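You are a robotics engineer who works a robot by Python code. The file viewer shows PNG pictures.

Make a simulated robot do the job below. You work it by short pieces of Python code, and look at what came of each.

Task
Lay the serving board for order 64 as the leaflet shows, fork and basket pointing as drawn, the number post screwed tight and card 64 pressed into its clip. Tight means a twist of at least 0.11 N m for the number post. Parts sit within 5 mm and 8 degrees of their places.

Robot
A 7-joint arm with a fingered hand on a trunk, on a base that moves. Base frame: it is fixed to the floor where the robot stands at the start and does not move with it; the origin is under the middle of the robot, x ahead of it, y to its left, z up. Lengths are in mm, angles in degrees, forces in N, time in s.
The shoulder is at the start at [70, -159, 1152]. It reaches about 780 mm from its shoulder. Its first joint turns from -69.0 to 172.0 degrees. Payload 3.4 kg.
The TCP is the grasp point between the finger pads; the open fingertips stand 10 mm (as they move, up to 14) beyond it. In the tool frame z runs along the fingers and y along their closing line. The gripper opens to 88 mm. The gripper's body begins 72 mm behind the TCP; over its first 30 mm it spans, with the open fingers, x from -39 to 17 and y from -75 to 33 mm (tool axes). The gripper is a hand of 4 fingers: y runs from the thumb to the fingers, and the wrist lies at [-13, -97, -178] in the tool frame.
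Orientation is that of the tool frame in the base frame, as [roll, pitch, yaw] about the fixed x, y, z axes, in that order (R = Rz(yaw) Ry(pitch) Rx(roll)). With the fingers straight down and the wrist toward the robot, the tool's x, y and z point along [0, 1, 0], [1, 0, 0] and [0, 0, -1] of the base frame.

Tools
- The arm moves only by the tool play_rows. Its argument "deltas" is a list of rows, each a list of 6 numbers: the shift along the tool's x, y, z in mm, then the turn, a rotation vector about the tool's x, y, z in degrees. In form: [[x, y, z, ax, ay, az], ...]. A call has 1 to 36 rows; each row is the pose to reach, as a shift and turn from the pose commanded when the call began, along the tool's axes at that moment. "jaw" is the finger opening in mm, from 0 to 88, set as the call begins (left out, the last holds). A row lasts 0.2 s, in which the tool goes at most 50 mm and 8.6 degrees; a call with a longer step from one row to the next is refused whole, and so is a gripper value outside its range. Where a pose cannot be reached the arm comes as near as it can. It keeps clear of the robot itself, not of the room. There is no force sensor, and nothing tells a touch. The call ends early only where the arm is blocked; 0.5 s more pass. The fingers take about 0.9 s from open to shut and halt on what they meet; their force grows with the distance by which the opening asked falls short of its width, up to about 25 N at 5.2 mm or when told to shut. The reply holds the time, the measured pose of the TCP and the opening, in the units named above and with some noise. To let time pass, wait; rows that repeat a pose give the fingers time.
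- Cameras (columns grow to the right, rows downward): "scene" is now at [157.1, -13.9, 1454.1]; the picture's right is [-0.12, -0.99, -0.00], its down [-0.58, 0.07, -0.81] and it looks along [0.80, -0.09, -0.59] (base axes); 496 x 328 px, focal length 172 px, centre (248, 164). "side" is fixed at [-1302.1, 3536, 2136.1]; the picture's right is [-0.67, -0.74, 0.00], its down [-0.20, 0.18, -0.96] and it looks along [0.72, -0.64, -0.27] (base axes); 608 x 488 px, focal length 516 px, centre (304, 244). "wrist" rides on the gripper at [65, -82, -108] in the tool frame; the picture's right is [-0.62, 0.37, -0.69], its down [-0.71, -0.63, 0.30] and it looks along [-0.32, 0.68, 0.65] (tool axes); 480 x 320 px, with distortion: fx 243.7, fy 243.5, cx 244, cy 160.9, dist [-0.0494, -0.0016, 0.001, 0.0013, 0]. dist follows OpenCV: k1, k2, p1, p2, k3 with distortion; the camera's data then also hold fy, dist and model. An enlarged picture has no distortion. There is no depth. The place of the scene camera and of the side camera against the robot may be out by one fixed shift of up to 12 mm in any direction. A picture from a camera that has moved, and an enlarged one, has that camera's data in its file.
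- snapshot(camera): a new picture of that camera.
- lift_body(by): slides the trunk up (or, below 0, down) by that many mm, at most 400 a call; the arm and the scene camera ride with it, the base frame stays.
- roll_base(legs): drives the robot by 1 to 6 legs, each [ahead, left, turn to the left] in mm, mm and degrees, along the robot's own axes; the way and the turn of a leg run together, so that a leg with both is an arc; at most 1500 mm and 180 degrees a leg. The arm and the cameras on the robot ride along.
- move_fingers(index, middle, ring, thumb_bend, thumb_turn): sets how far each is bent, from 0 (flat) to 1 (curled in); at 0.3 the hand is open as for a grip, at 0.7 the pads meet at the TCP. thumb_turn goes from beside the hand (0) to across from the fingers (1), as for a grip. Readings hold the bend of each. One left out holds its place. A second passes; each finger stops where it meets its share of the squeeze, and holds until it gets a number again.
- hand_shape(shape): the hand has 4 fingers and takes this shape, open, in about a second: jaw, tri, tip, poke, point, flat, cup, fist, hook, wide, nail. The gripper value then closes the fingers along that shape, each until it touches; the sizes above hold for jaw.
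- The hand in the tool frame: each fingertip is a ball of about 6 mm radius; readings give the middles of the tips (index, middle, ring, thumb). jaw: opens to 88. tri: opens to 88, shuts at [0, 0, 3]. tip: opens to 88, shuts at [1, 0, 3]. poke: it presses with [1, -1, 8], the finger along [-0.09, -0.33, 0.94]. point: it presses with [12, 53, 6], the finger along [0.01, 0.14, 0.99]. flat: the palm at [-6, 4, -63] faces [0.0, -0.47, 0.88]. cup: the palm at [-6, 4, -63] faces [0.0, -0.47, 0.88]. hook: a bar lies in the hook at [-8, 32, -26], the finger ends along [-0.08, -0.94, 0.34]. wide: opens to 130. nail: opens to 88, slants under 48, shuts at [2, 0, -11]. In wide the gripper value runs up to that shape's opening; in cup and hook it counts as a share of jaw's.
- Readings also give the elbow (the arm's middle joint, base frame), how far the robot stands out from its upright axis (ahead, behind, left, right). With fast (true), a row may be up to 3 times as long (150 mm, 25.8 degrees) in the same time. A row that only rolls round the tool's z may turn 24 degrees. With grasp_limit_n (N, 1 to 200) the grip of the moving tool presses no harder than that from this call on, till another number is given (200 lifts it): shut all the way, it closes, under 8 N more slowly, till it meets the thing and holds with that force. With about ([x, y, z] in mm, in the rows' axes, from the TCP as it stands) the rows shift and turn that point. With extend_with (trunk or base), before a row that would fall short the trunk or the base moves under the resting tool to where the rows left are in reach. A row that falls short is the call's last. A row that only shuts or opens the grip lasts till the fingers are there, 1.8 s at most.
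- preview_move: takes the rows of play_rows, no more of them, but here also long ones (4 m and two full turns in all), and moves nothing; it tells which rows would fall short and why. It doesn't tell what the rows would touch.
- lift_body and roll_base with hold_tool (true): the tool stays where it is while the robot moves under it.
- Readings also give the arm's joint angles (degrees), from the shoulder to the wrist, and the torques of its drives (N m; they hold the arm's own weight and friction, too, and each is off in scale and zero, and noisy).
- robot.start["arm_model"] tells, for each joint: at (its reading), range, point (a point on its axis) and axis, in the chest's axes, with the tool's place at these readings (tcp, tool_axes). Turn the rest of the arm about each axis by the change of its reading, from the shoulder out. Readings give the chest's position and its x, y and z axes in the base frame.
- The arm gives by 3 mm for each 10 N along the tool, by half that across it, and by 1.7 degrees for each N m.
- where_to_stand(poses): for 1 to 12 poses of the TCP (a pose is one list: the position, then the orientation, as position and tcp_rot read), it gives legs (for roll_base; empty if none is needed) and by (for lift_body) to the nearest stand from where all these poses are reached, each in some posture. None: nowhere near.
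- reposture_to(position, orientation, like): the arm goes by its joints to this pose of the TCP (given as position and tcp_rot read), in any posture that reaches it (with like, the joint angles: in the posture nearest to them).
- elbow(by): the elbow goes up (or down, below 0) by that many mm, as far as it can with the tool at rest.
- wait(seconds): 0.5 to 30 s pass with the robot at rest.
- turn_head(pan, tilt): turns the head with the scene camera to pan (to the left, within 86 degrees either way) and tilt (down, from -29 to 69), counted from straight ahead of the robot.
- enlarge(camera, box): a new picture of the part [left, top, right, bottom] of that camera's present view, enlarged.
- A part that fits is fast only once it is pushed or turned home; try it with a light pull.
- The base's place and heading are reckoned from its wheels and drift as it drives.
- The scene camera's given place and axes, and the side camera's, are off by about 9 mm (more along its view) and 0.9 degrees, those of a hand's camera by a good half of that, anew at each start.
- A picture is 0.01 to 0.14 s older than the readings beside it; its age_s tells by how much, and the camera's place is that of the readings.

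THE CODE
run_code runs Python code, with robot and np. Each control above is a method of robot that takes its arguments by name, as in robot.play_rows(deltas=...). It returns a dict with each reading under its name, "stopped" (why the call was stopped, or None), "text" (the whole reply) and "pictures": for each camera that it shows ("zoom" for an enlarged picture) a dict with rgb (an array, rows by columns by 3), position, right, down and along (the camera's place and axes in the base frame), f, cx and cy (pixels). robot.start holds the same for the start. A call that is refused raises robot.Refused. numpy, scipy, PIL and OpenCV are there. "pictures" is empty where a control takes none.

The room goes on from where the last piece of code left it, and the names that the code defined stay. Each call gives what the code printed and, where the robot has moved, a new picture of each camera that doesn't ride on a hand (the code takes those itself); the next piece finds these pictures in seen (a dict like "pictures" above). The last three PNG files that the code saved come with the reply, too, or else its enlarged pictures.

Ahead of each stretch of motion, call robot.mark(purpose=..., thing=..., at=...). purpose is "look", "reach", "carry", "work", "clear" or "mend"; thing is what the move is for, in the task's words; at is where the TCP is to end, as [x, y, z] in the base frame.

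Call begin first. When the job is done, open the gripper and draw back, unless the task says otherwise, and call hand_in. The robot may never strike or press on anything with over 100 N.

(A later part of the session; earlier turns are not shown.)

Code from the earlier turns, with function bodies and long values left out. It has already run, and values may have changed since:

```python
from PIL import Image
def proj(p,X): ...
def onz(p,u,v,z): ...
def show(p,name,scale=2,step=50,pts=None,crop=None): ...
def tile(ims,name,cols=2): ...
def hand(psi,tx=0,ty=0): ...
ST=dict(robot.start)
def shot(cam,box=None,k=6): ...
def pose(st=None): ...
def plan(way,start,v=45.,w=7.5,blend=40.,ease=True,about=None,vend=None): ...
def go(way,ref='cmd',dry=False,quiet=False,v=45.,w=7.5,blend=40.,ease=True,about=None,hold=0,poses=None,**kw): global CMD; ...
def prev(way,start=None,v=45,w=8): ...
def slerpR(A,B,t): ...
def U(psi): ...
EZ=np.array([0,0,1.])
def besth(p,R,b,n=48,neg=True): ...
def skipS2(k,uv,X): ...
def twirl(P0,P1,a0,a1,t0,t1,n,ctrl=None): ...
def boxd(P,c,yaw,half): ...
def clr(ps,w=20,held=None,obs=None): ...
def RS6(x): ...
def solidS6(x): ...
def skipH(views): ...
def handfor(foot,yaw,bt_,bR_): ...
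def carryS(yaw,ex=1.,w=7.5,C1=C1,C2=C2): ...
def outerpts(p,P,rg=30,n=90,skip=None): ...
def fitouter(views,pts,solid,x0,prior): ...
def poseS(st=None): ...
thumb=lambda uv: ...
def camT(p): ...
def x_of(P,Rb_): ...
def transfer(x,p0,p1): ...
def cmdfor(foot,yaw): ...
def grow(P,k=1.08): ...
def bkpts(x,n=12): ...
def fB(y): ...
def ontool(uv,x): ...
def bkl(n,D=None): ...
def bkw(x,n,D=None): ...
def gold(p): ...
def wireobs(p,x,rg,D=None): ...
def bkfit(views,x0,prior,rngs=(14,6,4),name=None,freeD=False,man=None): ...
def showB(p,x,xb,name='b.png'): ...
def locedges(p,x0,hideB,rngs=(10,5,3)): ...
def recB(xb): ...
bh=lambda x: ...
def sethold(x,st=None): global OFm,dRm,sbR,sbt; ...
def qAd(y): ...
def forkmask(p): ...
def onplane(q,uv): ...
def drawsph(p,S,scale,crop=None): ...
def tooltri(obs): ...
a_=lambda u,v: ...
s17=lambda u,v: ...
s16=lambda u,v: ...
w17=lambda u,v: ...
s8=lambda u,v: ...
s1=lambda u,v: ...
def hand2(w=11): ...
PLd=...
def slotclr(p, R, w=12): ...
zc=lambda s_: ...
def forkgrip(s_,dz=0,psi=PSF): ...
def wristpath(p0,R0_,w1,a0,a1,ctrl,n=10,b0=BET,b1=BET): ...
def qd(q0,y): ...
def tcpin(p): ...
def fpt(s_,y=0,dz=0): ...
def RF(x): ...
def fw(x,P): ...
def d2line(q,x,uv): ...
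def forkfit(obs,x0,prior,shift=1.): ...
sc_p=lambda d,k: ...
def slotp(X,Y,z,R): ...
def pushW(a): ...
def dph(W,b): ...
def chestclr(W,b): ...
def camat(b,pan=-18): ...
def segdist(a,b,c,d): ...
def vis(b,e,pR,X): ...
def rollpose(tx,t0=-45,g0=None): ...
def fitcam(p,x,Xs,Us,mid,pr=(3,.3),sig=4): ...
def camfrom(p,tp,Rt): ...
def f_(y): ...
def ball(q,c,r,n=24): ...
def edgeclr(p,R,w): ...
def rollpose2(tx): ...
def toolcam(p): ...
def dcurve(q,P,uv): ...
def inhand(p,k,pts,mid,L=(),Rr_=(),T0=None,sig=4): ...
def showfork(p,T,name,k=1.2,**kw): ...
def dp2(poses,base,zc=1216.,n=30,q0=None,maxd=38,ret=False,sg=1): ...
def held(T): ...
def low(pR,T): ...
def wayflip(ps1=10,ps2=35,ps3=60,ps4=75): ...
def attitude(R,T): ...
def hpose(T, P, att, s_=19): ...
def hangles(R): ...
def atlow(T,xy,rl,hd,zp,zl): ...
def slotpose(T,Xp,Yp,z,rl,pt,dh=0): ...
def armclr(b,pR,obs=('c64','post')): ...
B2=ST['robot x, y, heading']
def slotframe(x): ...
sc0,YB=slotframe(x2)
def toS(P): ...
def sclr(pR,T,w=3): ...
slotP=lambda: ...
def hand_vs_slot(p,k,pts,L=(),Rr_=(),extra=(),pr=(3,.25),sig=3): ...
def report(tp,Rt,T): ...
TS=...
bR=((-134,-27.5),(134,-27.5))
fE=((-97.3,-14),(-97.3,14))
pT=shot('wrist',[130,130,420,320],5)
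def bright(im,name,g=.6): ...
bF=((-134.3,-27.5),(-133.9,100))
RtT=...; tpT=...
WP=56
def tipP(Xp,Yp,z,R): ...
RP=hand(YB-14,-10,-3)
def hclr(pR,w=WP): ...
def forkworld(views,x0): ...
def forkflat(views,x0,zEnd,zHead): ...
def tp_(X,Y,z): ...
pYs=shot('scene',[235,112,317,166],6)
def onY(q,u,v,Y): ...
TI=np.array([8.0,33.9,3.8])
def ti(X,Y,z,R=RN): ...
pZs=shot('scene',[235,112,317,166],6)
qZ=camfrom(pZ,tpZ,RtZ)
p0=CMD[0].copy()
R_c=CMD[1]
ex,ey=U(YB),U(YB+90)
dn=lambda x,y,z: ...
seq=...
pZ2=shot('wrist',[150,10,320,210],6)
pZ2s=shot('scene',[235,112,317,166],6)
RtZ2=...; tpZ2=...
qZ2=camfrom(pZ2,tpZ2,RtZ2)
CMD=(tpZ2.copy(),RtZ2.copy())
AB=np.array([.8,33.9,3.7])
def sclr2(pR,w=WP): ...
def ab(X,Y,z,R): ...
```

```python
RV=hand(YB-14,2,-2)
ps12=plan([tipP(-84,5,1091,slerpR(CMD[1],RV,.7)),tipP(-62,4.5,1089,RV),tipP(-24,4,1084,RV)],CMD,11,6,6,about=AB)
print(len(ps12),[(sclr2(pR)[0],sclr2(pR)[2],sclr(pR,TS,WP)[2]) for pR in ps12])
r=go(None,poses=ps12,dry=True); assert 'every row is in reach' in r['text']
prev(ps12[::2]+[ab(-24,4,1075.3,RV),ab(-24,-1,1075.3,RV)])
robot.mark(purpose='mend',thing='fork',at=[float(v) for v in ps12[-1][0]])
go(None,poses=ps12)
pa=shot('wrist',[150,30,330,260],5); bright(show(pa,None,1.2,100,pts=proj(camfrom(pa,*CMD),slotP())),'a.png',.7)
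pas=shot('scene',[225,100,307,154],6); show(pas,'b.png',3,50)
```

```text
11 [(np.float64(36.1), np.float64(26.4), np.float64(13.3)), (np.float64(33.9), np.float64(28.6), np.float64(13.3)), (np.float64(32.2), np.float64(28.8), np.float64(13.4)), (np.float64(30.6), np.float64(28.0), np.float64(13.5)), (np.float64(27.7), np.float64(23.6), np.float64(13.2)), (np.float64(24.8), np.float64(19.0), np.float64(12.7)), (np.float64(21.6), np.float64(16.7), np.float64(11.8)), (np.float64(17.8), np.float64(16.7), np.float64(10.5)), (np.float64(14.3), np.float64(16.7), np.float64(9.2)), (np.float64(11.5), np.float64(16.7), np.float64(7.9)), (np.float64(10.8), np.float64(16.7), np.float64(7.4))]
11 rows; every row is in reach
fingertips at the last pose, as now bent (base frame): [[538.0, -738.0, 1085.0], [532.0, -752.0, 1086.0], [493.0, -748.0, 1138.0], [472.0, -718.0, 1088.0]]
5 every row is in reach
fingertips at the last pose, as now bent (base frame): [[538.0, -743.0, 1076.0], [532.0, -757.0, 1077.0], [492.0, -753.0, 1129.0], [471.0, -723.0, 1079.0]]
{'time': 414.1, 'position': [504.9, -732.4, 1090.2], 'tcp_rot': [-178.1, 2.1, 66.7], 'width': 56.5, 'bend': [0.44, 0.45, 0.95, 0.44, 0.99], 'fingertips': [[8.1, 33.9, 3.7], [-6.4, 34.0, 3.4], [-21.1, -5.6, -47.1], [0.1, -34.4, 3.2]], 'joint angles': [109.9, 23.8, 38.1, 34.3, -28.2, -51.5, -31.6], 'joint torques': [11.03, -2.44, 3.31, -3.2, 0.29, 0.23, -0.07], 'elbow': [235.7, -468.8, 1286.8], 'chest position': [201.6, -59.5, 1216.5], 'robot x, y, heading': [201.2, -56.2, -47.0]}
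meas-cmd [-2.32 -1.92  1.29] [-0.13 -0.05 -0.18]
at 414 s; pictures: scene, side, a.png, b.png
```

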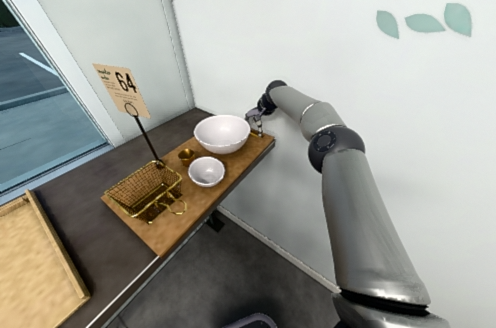

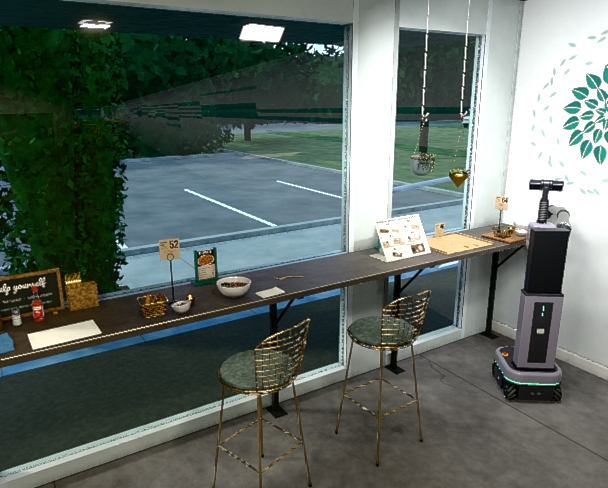

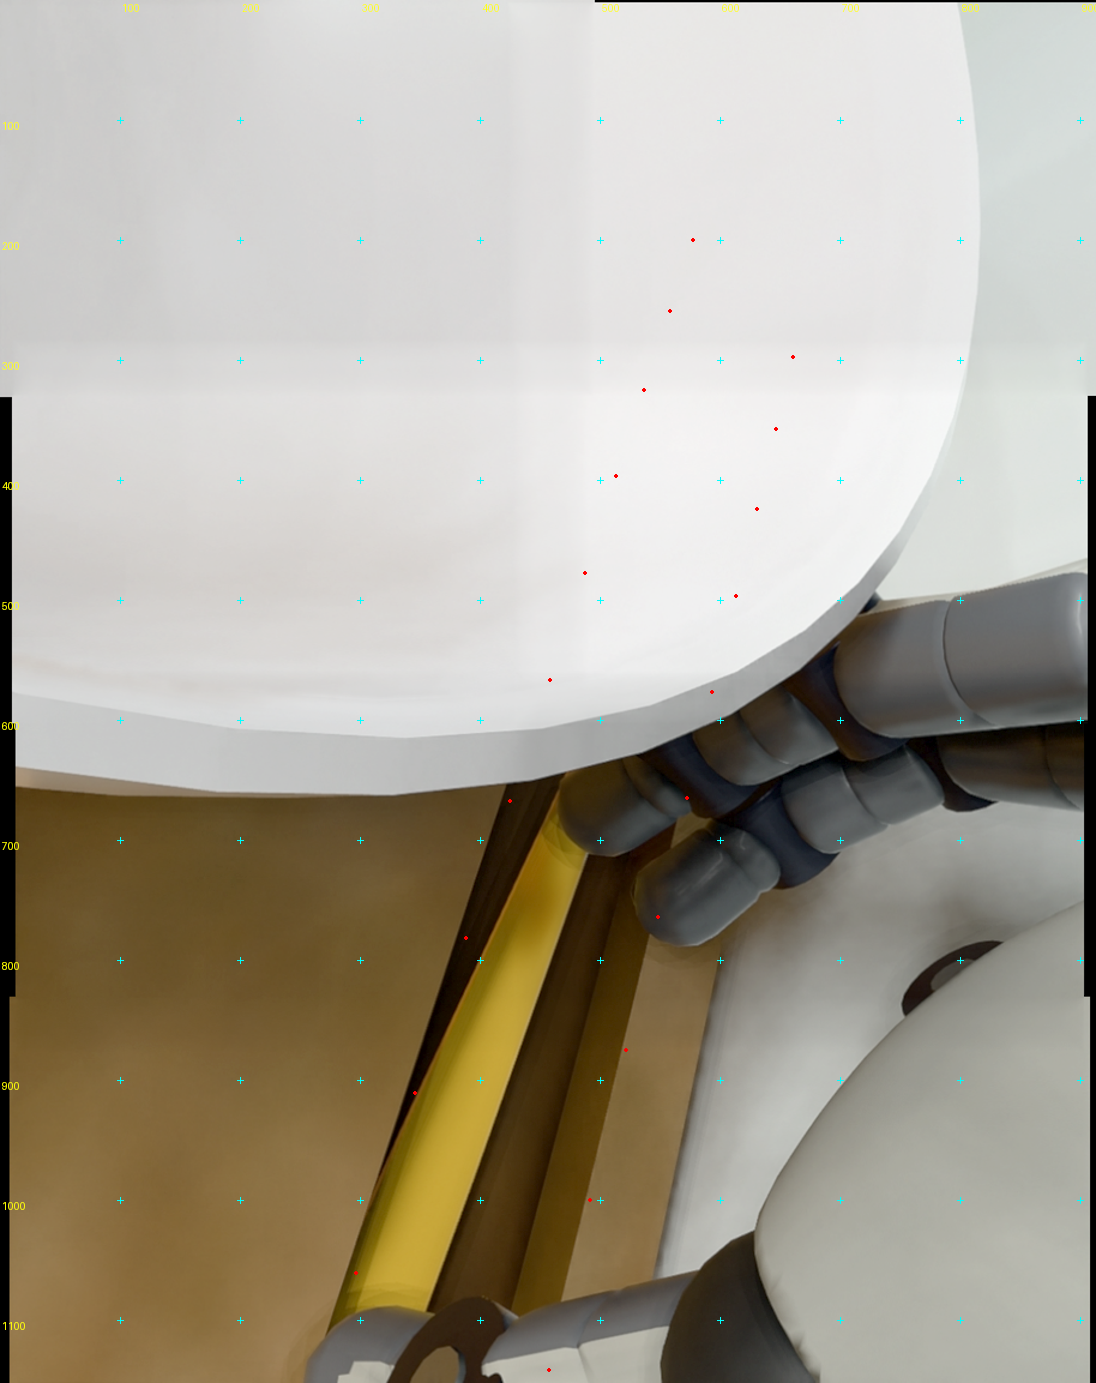

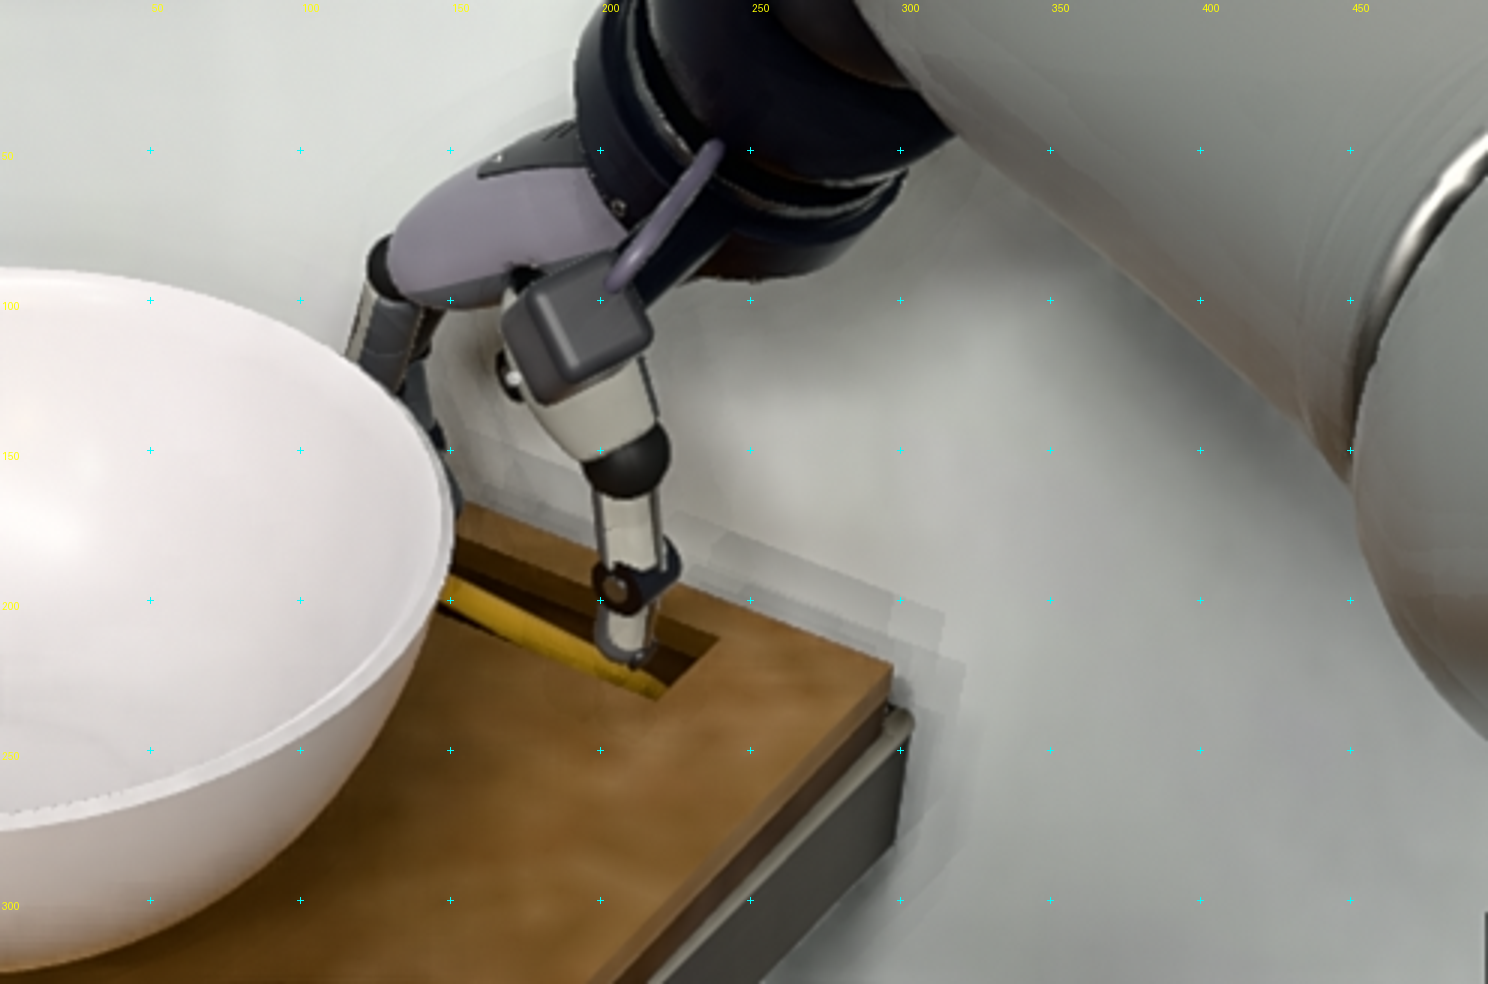

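```python
tpa,Rta=hand_vs_slot(pa,1.2,{},[(506,785),(328,1330)],[(562,1295),(647,925)],[((655,1275),*bR),((718,960),*bR)],pr=(3.,.25),sig=2)
qa=camfrom(pa,tpa,Rta); print('AB fit',toS(tpa+Rta@AB),'cmd',toS(CMD[0]+CMD[1]@AB),'meas',toS(pose()[0]+pose()[1]@AB))
xa=forkflat([(qa,1.2,{},[(566,850),(520,950),(465,1080),(410,1220)],2)],[-95,5,-1.5],1063.9,1063.8)
print(toS(fw(xa,np.array([fpt(s_) for s_ in(60,70,80)]))))
for z in(1084,1086): print(z,toS(onz(qa,607/1.2,808/1.2,z)),toS(onz(qa,683/1.2,897/1.2,z)))
```

```text
cam [ 0.14  0.56 -2.22  0.06 -0.07 -0.08] sd [2.96 0.94 1.24 0.24 0.22 0.21] [-0.1 -0.   0.1  1.2 -0.9 -0.3  0.   0.2 -0.7  0.2 -0.3 -0.3]
AB fit [[ -26.01    2.39 1083.43]] cmd [[ -24.    4. 1084.]] meas [[ -26.01    1.62 1085.35]]
[-82.97   5.11  -2.71] [-0.6  0.6  0.5 -0.4  0.4  0.  -0.1]
s=0,95,148,190
 [[ -82.98    5.11 1063.79]
 [  11.9     0.63 1072.79]
 [  64.86   -1.88 1063.85]
 [ 106.79   -3.86 1075.19]]
[[ -23.06    2.28 1070.01]
 [ -13.07    1.81 1071.14]
 [  -3.08    1.33 1072.07]]
1084 [[ -24.21    8.6  1084.  ]] [[ -27.52   -6.23 1084.  ]]
1086 [[ -25.9    10.21 1086.  ]] [[ -29.15   -4.34 1086.  ]]
at 414 s; pictures: none, as the robot has not moved
```

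```python
p0=CMD[0].copy(); R_c=CMD[1]
seq=[dn(1,.6,-3),dn(2,.9,-6.3),dn(2,.9,-8.4)]
robot.mark(purpose='mend',thing='fork',at=[float(v) for v in seq[-1][0]])
go(None,poses=seq)
pb=shot('wrist',[150,30,330,260],5)
tile([Image.fromarray((255*(np.array(show(p,None,1.6,0,crop=(220,560,720,1150)))/255.)**.7).astype(np.uint8)) for p in(pa,pb)],'a.png',2)
pbs=shot('scene',[225,100,307,154],6); tile([show(p,None,6,0,crop=(130,150,260,250)) for p in(pas,pbs)],'b.png',2)
```

```text
{'time': 415.0, 'position': [506.9, -732.0, 1081.9], 'tcp_rot': [-178.2, 2.1, 66.8], 'width': 56.5, 'bend': [0.44, 0.45, 0.95, 0.44, 0.99], 'fingertips': [[8.1, 33.9, 3.7], [-6.4, 34.0, 3.4], [-21.1, -5.6, -47.1], [0.1, -34.4, 3.2]], 'joint angles': [109.3, 23.8, 38.0, 34.9, -28.1, -50.3, -31.5], 'joint torques': [10.31, -1.0, 2.72, -2.49, 0.11, 0.26, -0.08], 'elbow': [237.1, -471.5, 1280.2], 'chest position': [201.6, -59.1, 1216.6], 'robot x, y, heading': [201.2, -56.2, -47.0]}
meas-cmd [-2.44 -2.09  1.39] [-0.17 -0.14 -0.08]
at 415 s; pictures: scene, side, a.png, b.png
```

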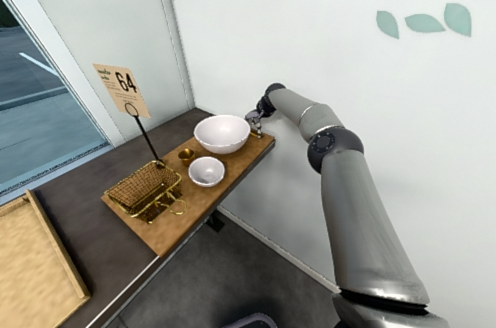

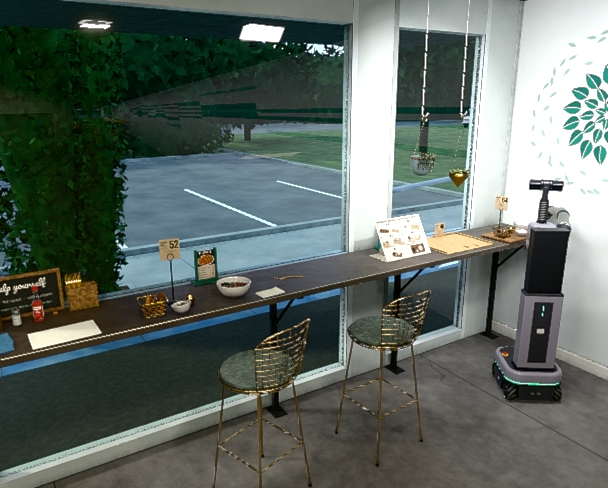

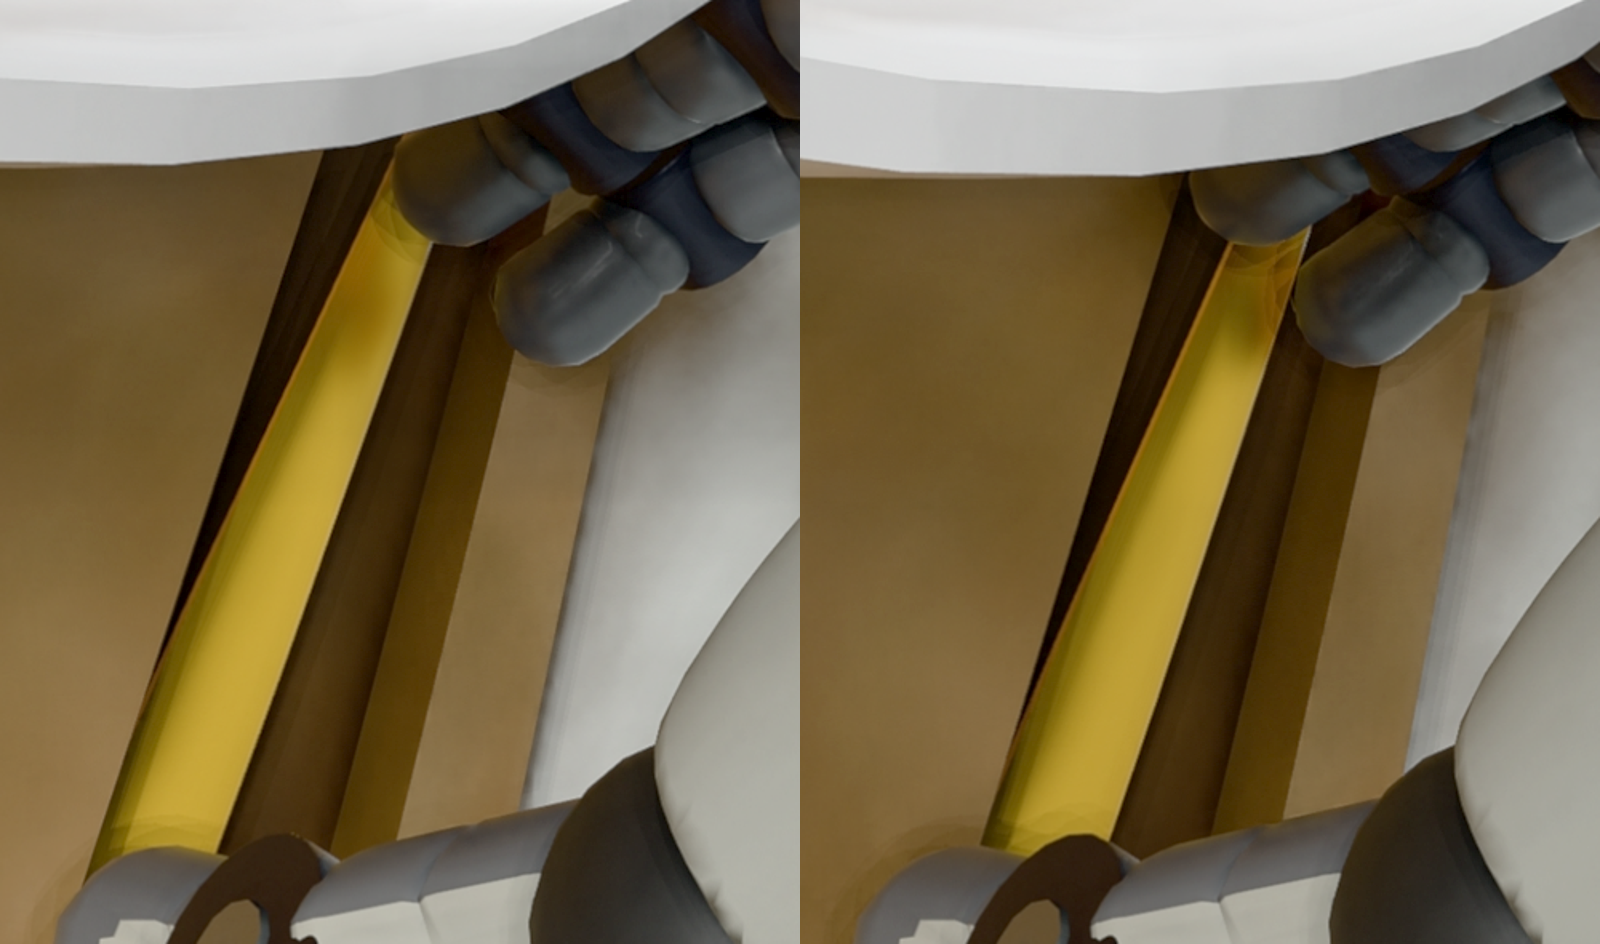

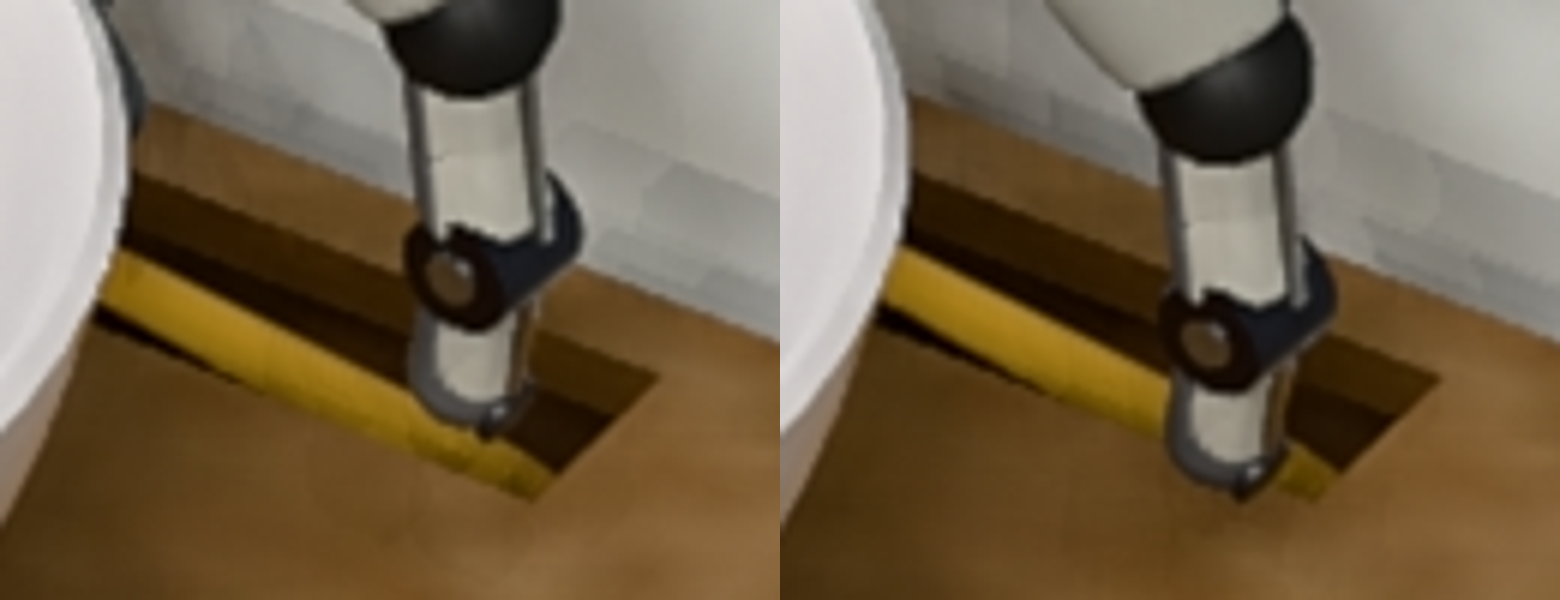

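```python
seq=[dn(2,-.4,-9.1),dn(2,-2.4,-9.3),dn(2,-4.1,-9.3)]
robot.mark(purpose='mend',thing='fork',at=[float(v) for v in seq[-1][0]])
go(None,poses=seq)
pc=shot('wrist',[150,30,330,260],5)
tile([Image.fromarray((255*(np.array(show(p,None,1.6,0,crop=(220,560,720,1150)))/255.)**.7).astype(np.uint8)) for p in(pb,pc)],'a.png',2)
pcs=shot('scene',[225,100,307,154],6); tile([show(p,None,6,0,crop=(130,150,260,250)) for p in(pbs,pcs)],'b.png',2)
```

```text
{'time': 416.2, 'position': [505.6, -737.0, 1081.3], 'tcp_rot': [-178.1, 2.2, 66.9], 'width': 54.9, 'bend': [0.45, 0.44, 0.95, 0.44, 0.99], 'fingertips': [[6.9, 34.6, 3.5], [-8.2, 34.3, 1.9], [-21.1, -5.6, -47.1], [0.1, -34.4, 3.2]], 'joint angles': [107.6, 23.1, 38.8, 31.3, -27.4, -51.8, -33.1], 'joint torques': [9.89, -1.8, 2.39, -2.84, 0.01, 0.15, -0.06], 'elbow': [243.4, -464.8, 1276.2], 'chest position': [202.7, -58.7, 1216.1], 'robot x, y, heading': [201.2, -56.2, -47.0]}
meas-cmd [-2.95 -2.16  1.69] [-0.22 -0.01  0.02]
at 416 s; pictures: scene, side, a.png, b.png
```

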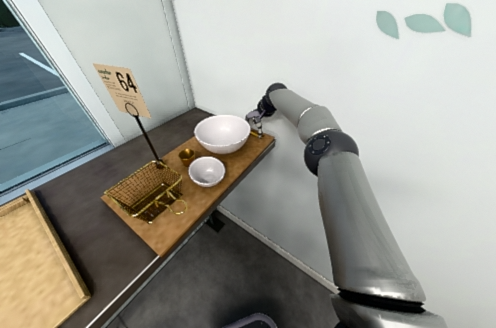

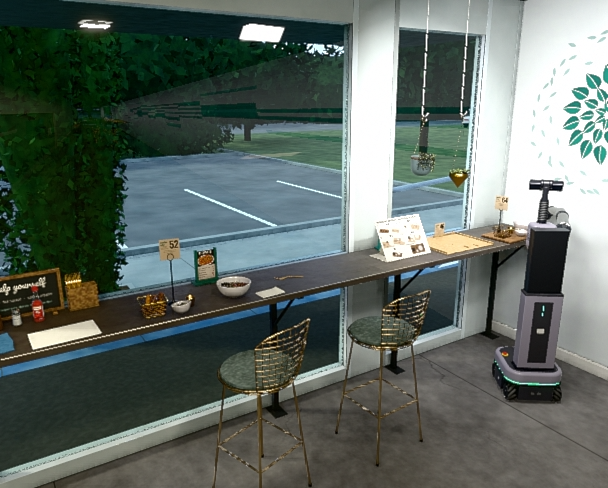

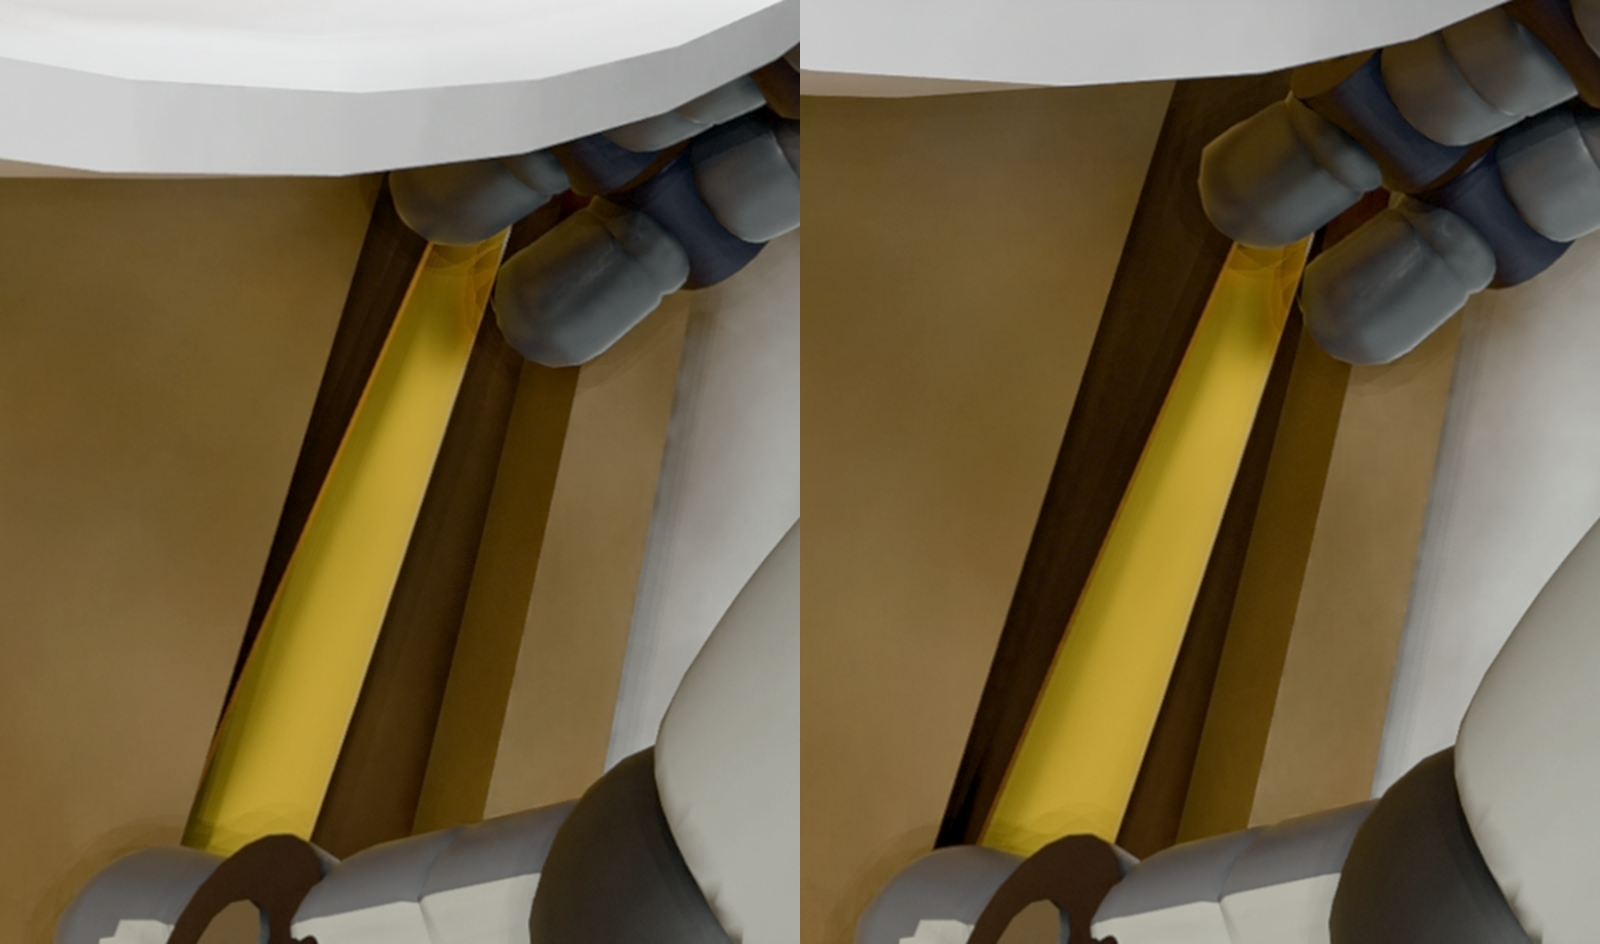

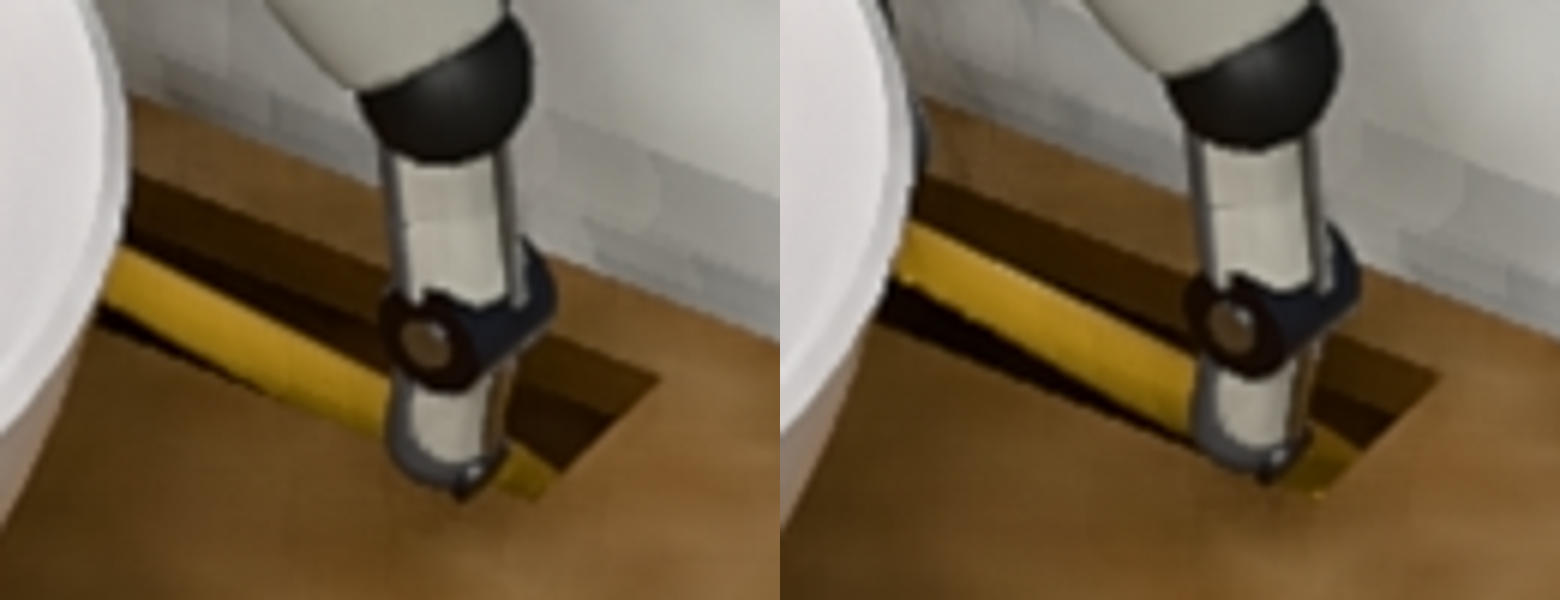

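```python
pl=dn(2,-4.1,4); AB0=toS(pl[0]+pl[1]@AB)[0]
ps13=[dn(2,-4.1,-6),dn(2,-4,-1.5),dn(0,-3.5,4)]
ps13+=plan([tipP(-60,4,1093,RV),tipP(-128,8,1095,RP)],ps13[-1],16,5,8,about=AB)
print([(sclr2(pR)[0],sclr2(pR)[2],sclr(pR,TS,WP)[2]) for pR in ps13])
r=go(None,poses=ps13,dry=True); assert 'every row is in reach' in r['text']
robot.mark(purpose='clear',thing='fork',at=[float(v) for v in ps13[-1][0]])
go(None,poses=ps13)
pd2=shot('wrist',[140,10,320,210],6)
bright(show(pd2,None,1.2,100,pts=proj(camfrom(pd2,*CMD),slotP())),'a.png',.7)
pds=shot('scene',[235,112,317,166],6); show(pds,'b.png',6,20,crop=(50,60,270,200))
```

```text
[(np.float64(14.1), np.float64(12.7), np.float64(1.4)), (np.float64(14.2), np.float64(12.8), np.float64(5.9)), (np.float64(14.8), np.float64(13.2), np.float64(11.4)), (np.float64(15.8), np.float64(13.8), np.float64(12.4)), (np.float64(18.8), np.float64(15.0), np.float64(14.5)), (np.float64(23.8), np.float64(16.3), np.float64(16.3)), (np.float64(31.3), np.float64(17.9), np.float64(16.9)), (np.float64(40.2), np.float64(19.6), np.float64(17.3)), (np.float64(50.4), np.float64(21.3), np.float64(17.7)), (np.float64(61.3), np.float64(22.9), np.float64(18.2)), (np.float64(65.2), np.float64(23.5), np.float64(18.3))]
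11 rows; every row is in reach
fingertips at the last pose, as now bent (base frame): [[436.0, -718.0, 1096.0], [430.0, -732.0, 1097.0], [381.0, -722.0, 1140.0], [370.0, -698.0, 1085.0]]
{'time': 418.8, 'position': [402.2, -710.6, 1094.7], 'tcp_rot': [170.0, 3.1, 66.4], 'width': 56.8, 'bend': [0.44, 0.44, 0.95, 0.44, 0.99], 'fingertips': [[7.4, 34.4, 4.0], [-7.1, 34.0, 3.3], [-21.1, -5.6, -47.1], [0.1, -34.4, 3.2]], 'joint angles': [135.4, 52.2, 26.7, 81.3, -40.6, -27.0, -28.7], 'joint torques': [8.41, -6.97, 5.33, -1.93, 0.11, 0.4, -0.06], 'elbow': [76.5, -468.8, 1328.6], 'chest position': [201.3, -61.8, 1216.8], 'robot x, y, heading': [201.2, -56.2, -47.0]}
meas-cmd [-2.6 -0.4  1.9] [-0.09  0.04 -0.48]
at 419 s; pictures: scene, side, a.png, b.png
```

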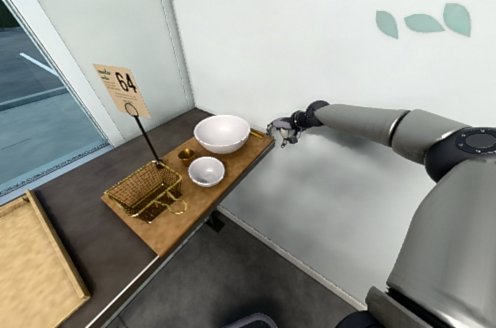

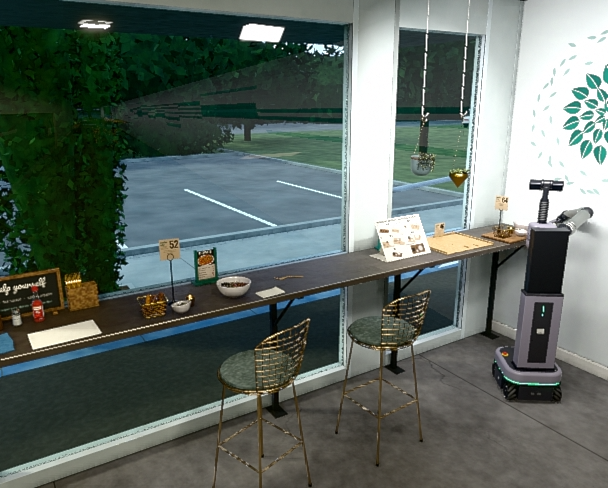

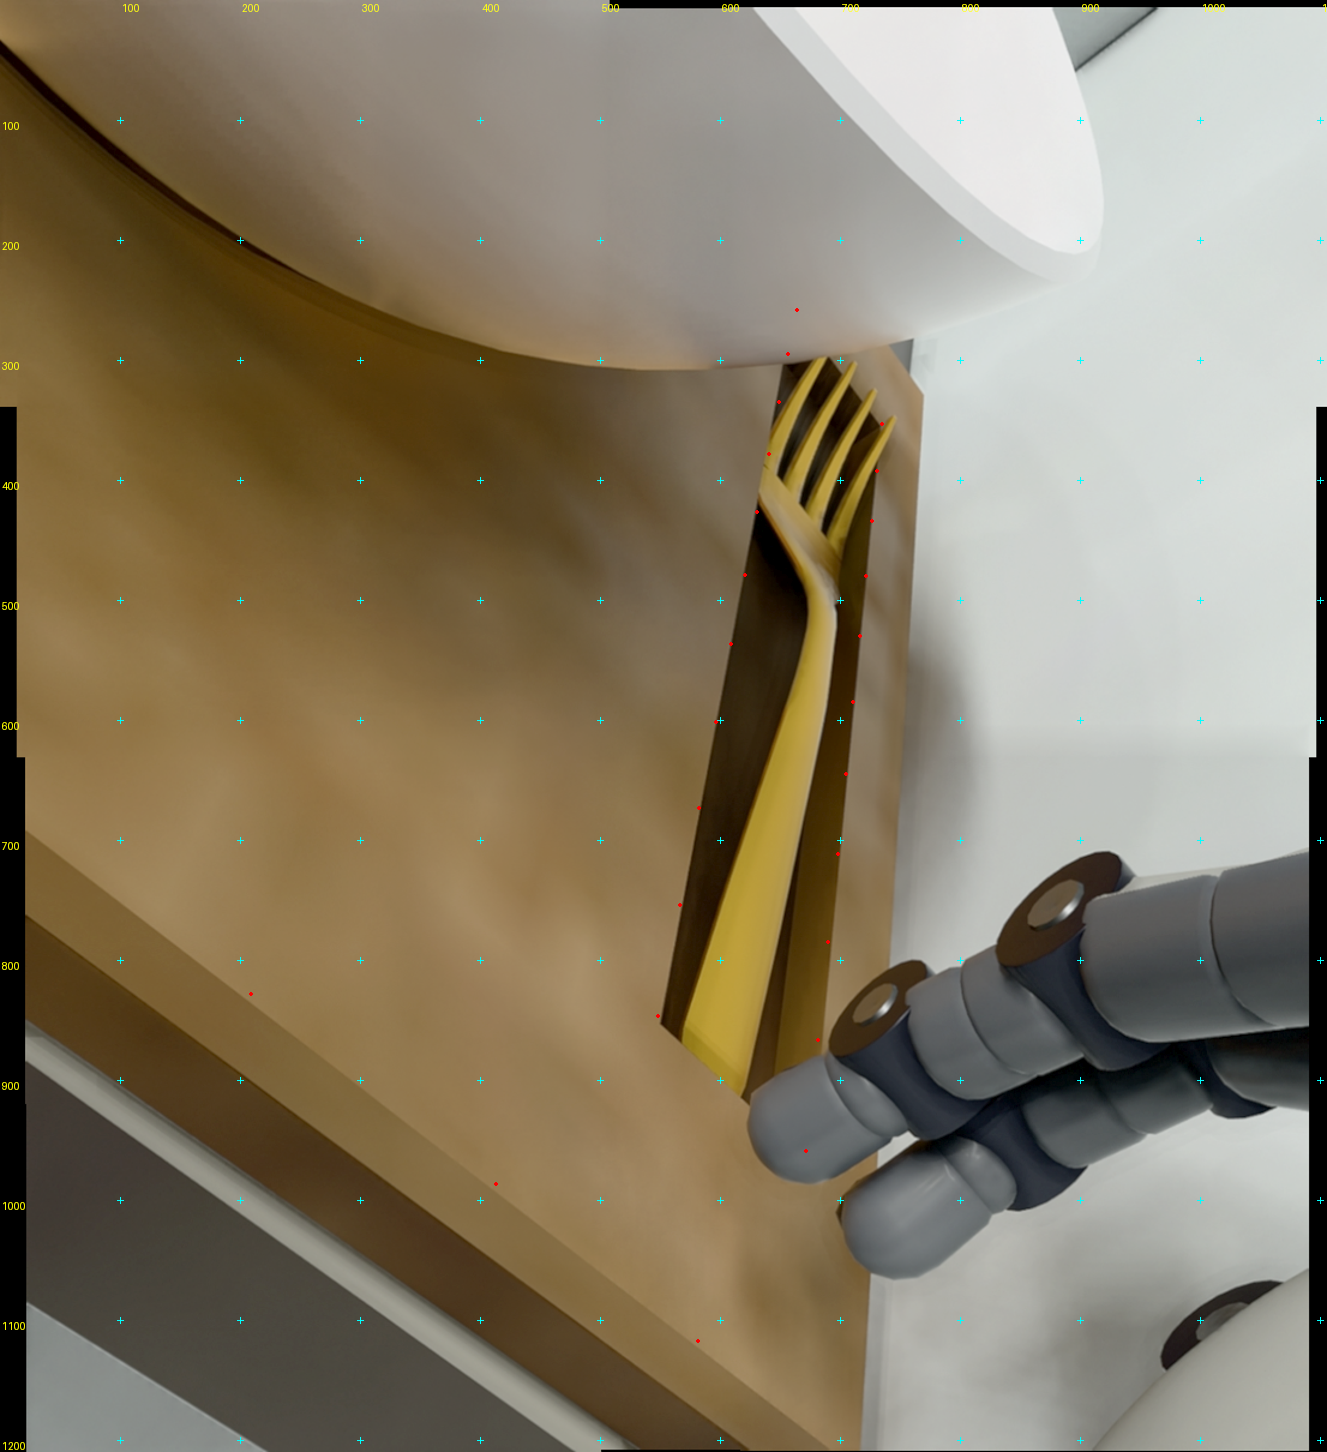

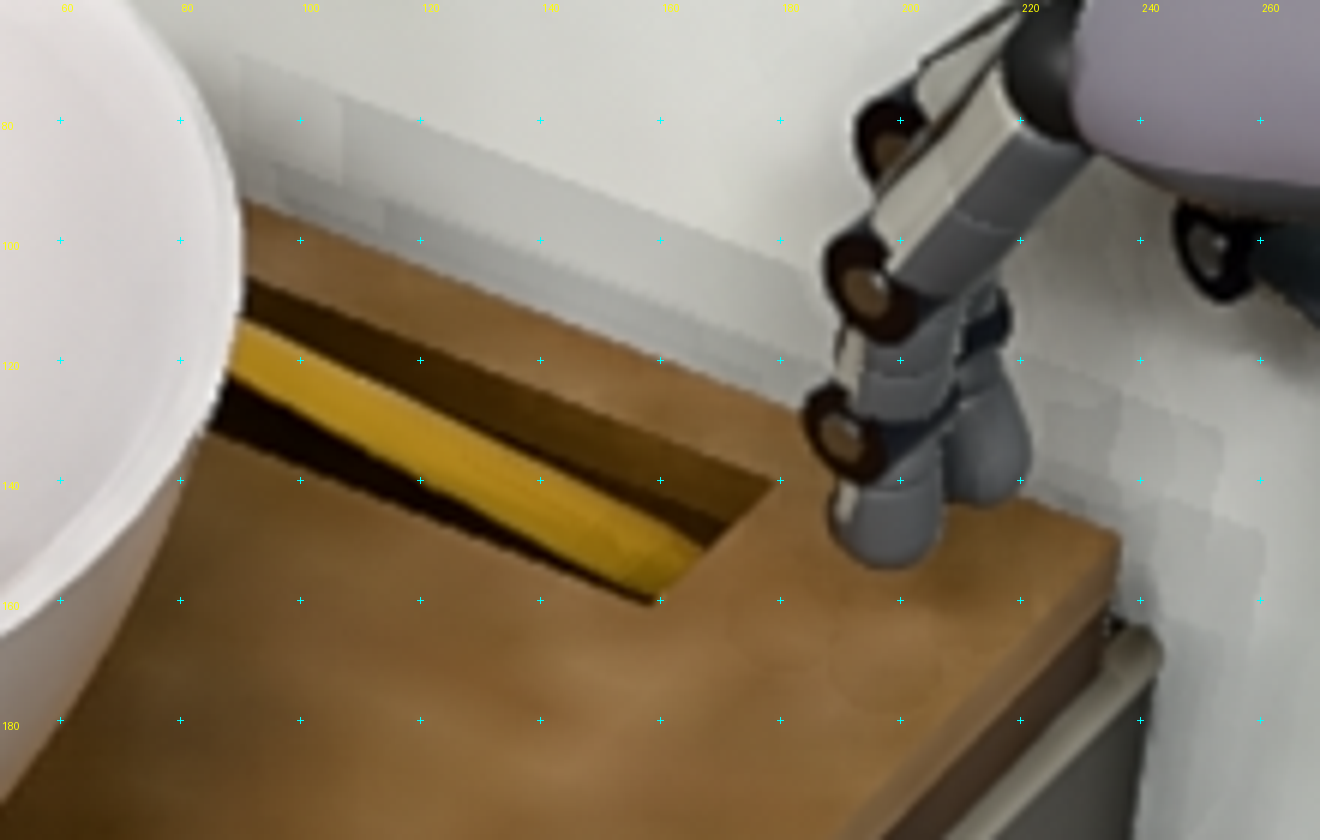

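```python
tpd,Rtd=hand_vs_slot(pd2,1.2,{'sFL':(660,1023)},[(783,366)],[(822,1050),(872,510)],[((748,1103),*fE),((26,831),*bF),((830,1448),*bF),((862,1448),*bR),((923,394),*bR),((923,394),(134,-27),(134,60))],pr=(4,.3),sig=2)
qd2=camfrom(pd2,tpd,Rtd)
xE=forkflat([(qd2,1.2,{'t2':(854,363),'t3':(874,390),'t4':(893,417)},[(727,1000),(751,900),(778,800),(803,700),(821,620)],2)],[-95,0,0],1063.8,1063.6)
ps14=plan([tipP(-200,28,1112,RP),tipP(-262,62,1130,RP)],CMD,36,5,20,about=AB)
print(np.array([sclr(pR,TS,88)[:3] for pR in ps14]).min(0))
r=go(None,poses=ps14,dry=True); assert 'every row is in reach' in r['text']
robot.mark(purpose='clear',thing='fork',at=[float(v) for v in ps14[-1][0]])
go(None,poses=ps14,jaw=88)
pFin=shot('scene',[85,55,300,270],6); show(pFin,'a.png',1.1,0)
pSide=shot('side',[400,150,580,290],6); show(pSide,'b.png',1.3,0)
```

```text
cam [ 3.18  1.26 -1.66  0.09 -0.15  0.08] sd [0.7  1.1  1.06 0.2  0.14 0.16] [ 0.4  0.2  0.1 -0.2 -0.3  0.2  0.  -0.  -0.4  0.   0.2  0.8  0.3 -0.4  0.3 -0.5  0.3]
[-95.83  -0.45  -0.86] [-0.4 -0.4 -0.1  0.1  0.3  0.1 -0.9  0.1  0.7  1.3 -0.6 -0.  -0.  -0.1]
s=0,95,148,190
 [[ -95.83   -0.45 1063.69]
 [  -0.85   -1.87 1072.63]
 [  52.15   -2.66 1063.65]
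 [  94.13   -3.29 1074.96]]
[66.  27.  24.2]
6 rows; every row is in reach
fingertips at the last pose, as now bent (base frame): [[312.0, -643.0, 1130.0], [307.0, -656.0, 1132.0], [258.0, -647.0, 1175.0], [247.0, -623.0, 1119.0]]
{'time': 420.9, 'position': [275.7, -635.9, 1128.1], 'tcp_rot': [169.9, 3.3, 66.7], 'width': 84.9, 'bend': [0.31, 0.3, 0.95, 0.32, 0.97], 'fingertips': [[7.9, 47.6, 3.4], [-7.8, 49.9, 2.7], [-21.1, -5.6, -47.1], [0.1, -50.3, 0.7]], 'joint angles': [167.0, 98.7, 32.2, 109.3, -88.0, -63.7, -9.8], 'joint torques': [3.82, -13.48, 6.28, 0.3, 0.19, 0.36, -0.06], 'elbow': [-55.4, -422.7, 1183.1], 'chest position': [200.8, -60.3, 1216.4], 'robot x, y, heading': [201.2, -56.2, -47.0]}
meas-cmd [-5.35 -0.24  0.3 ] [-0.32  0.03 -0.18]
at 421 s; pictures: scene, side, a.png, b.png
```

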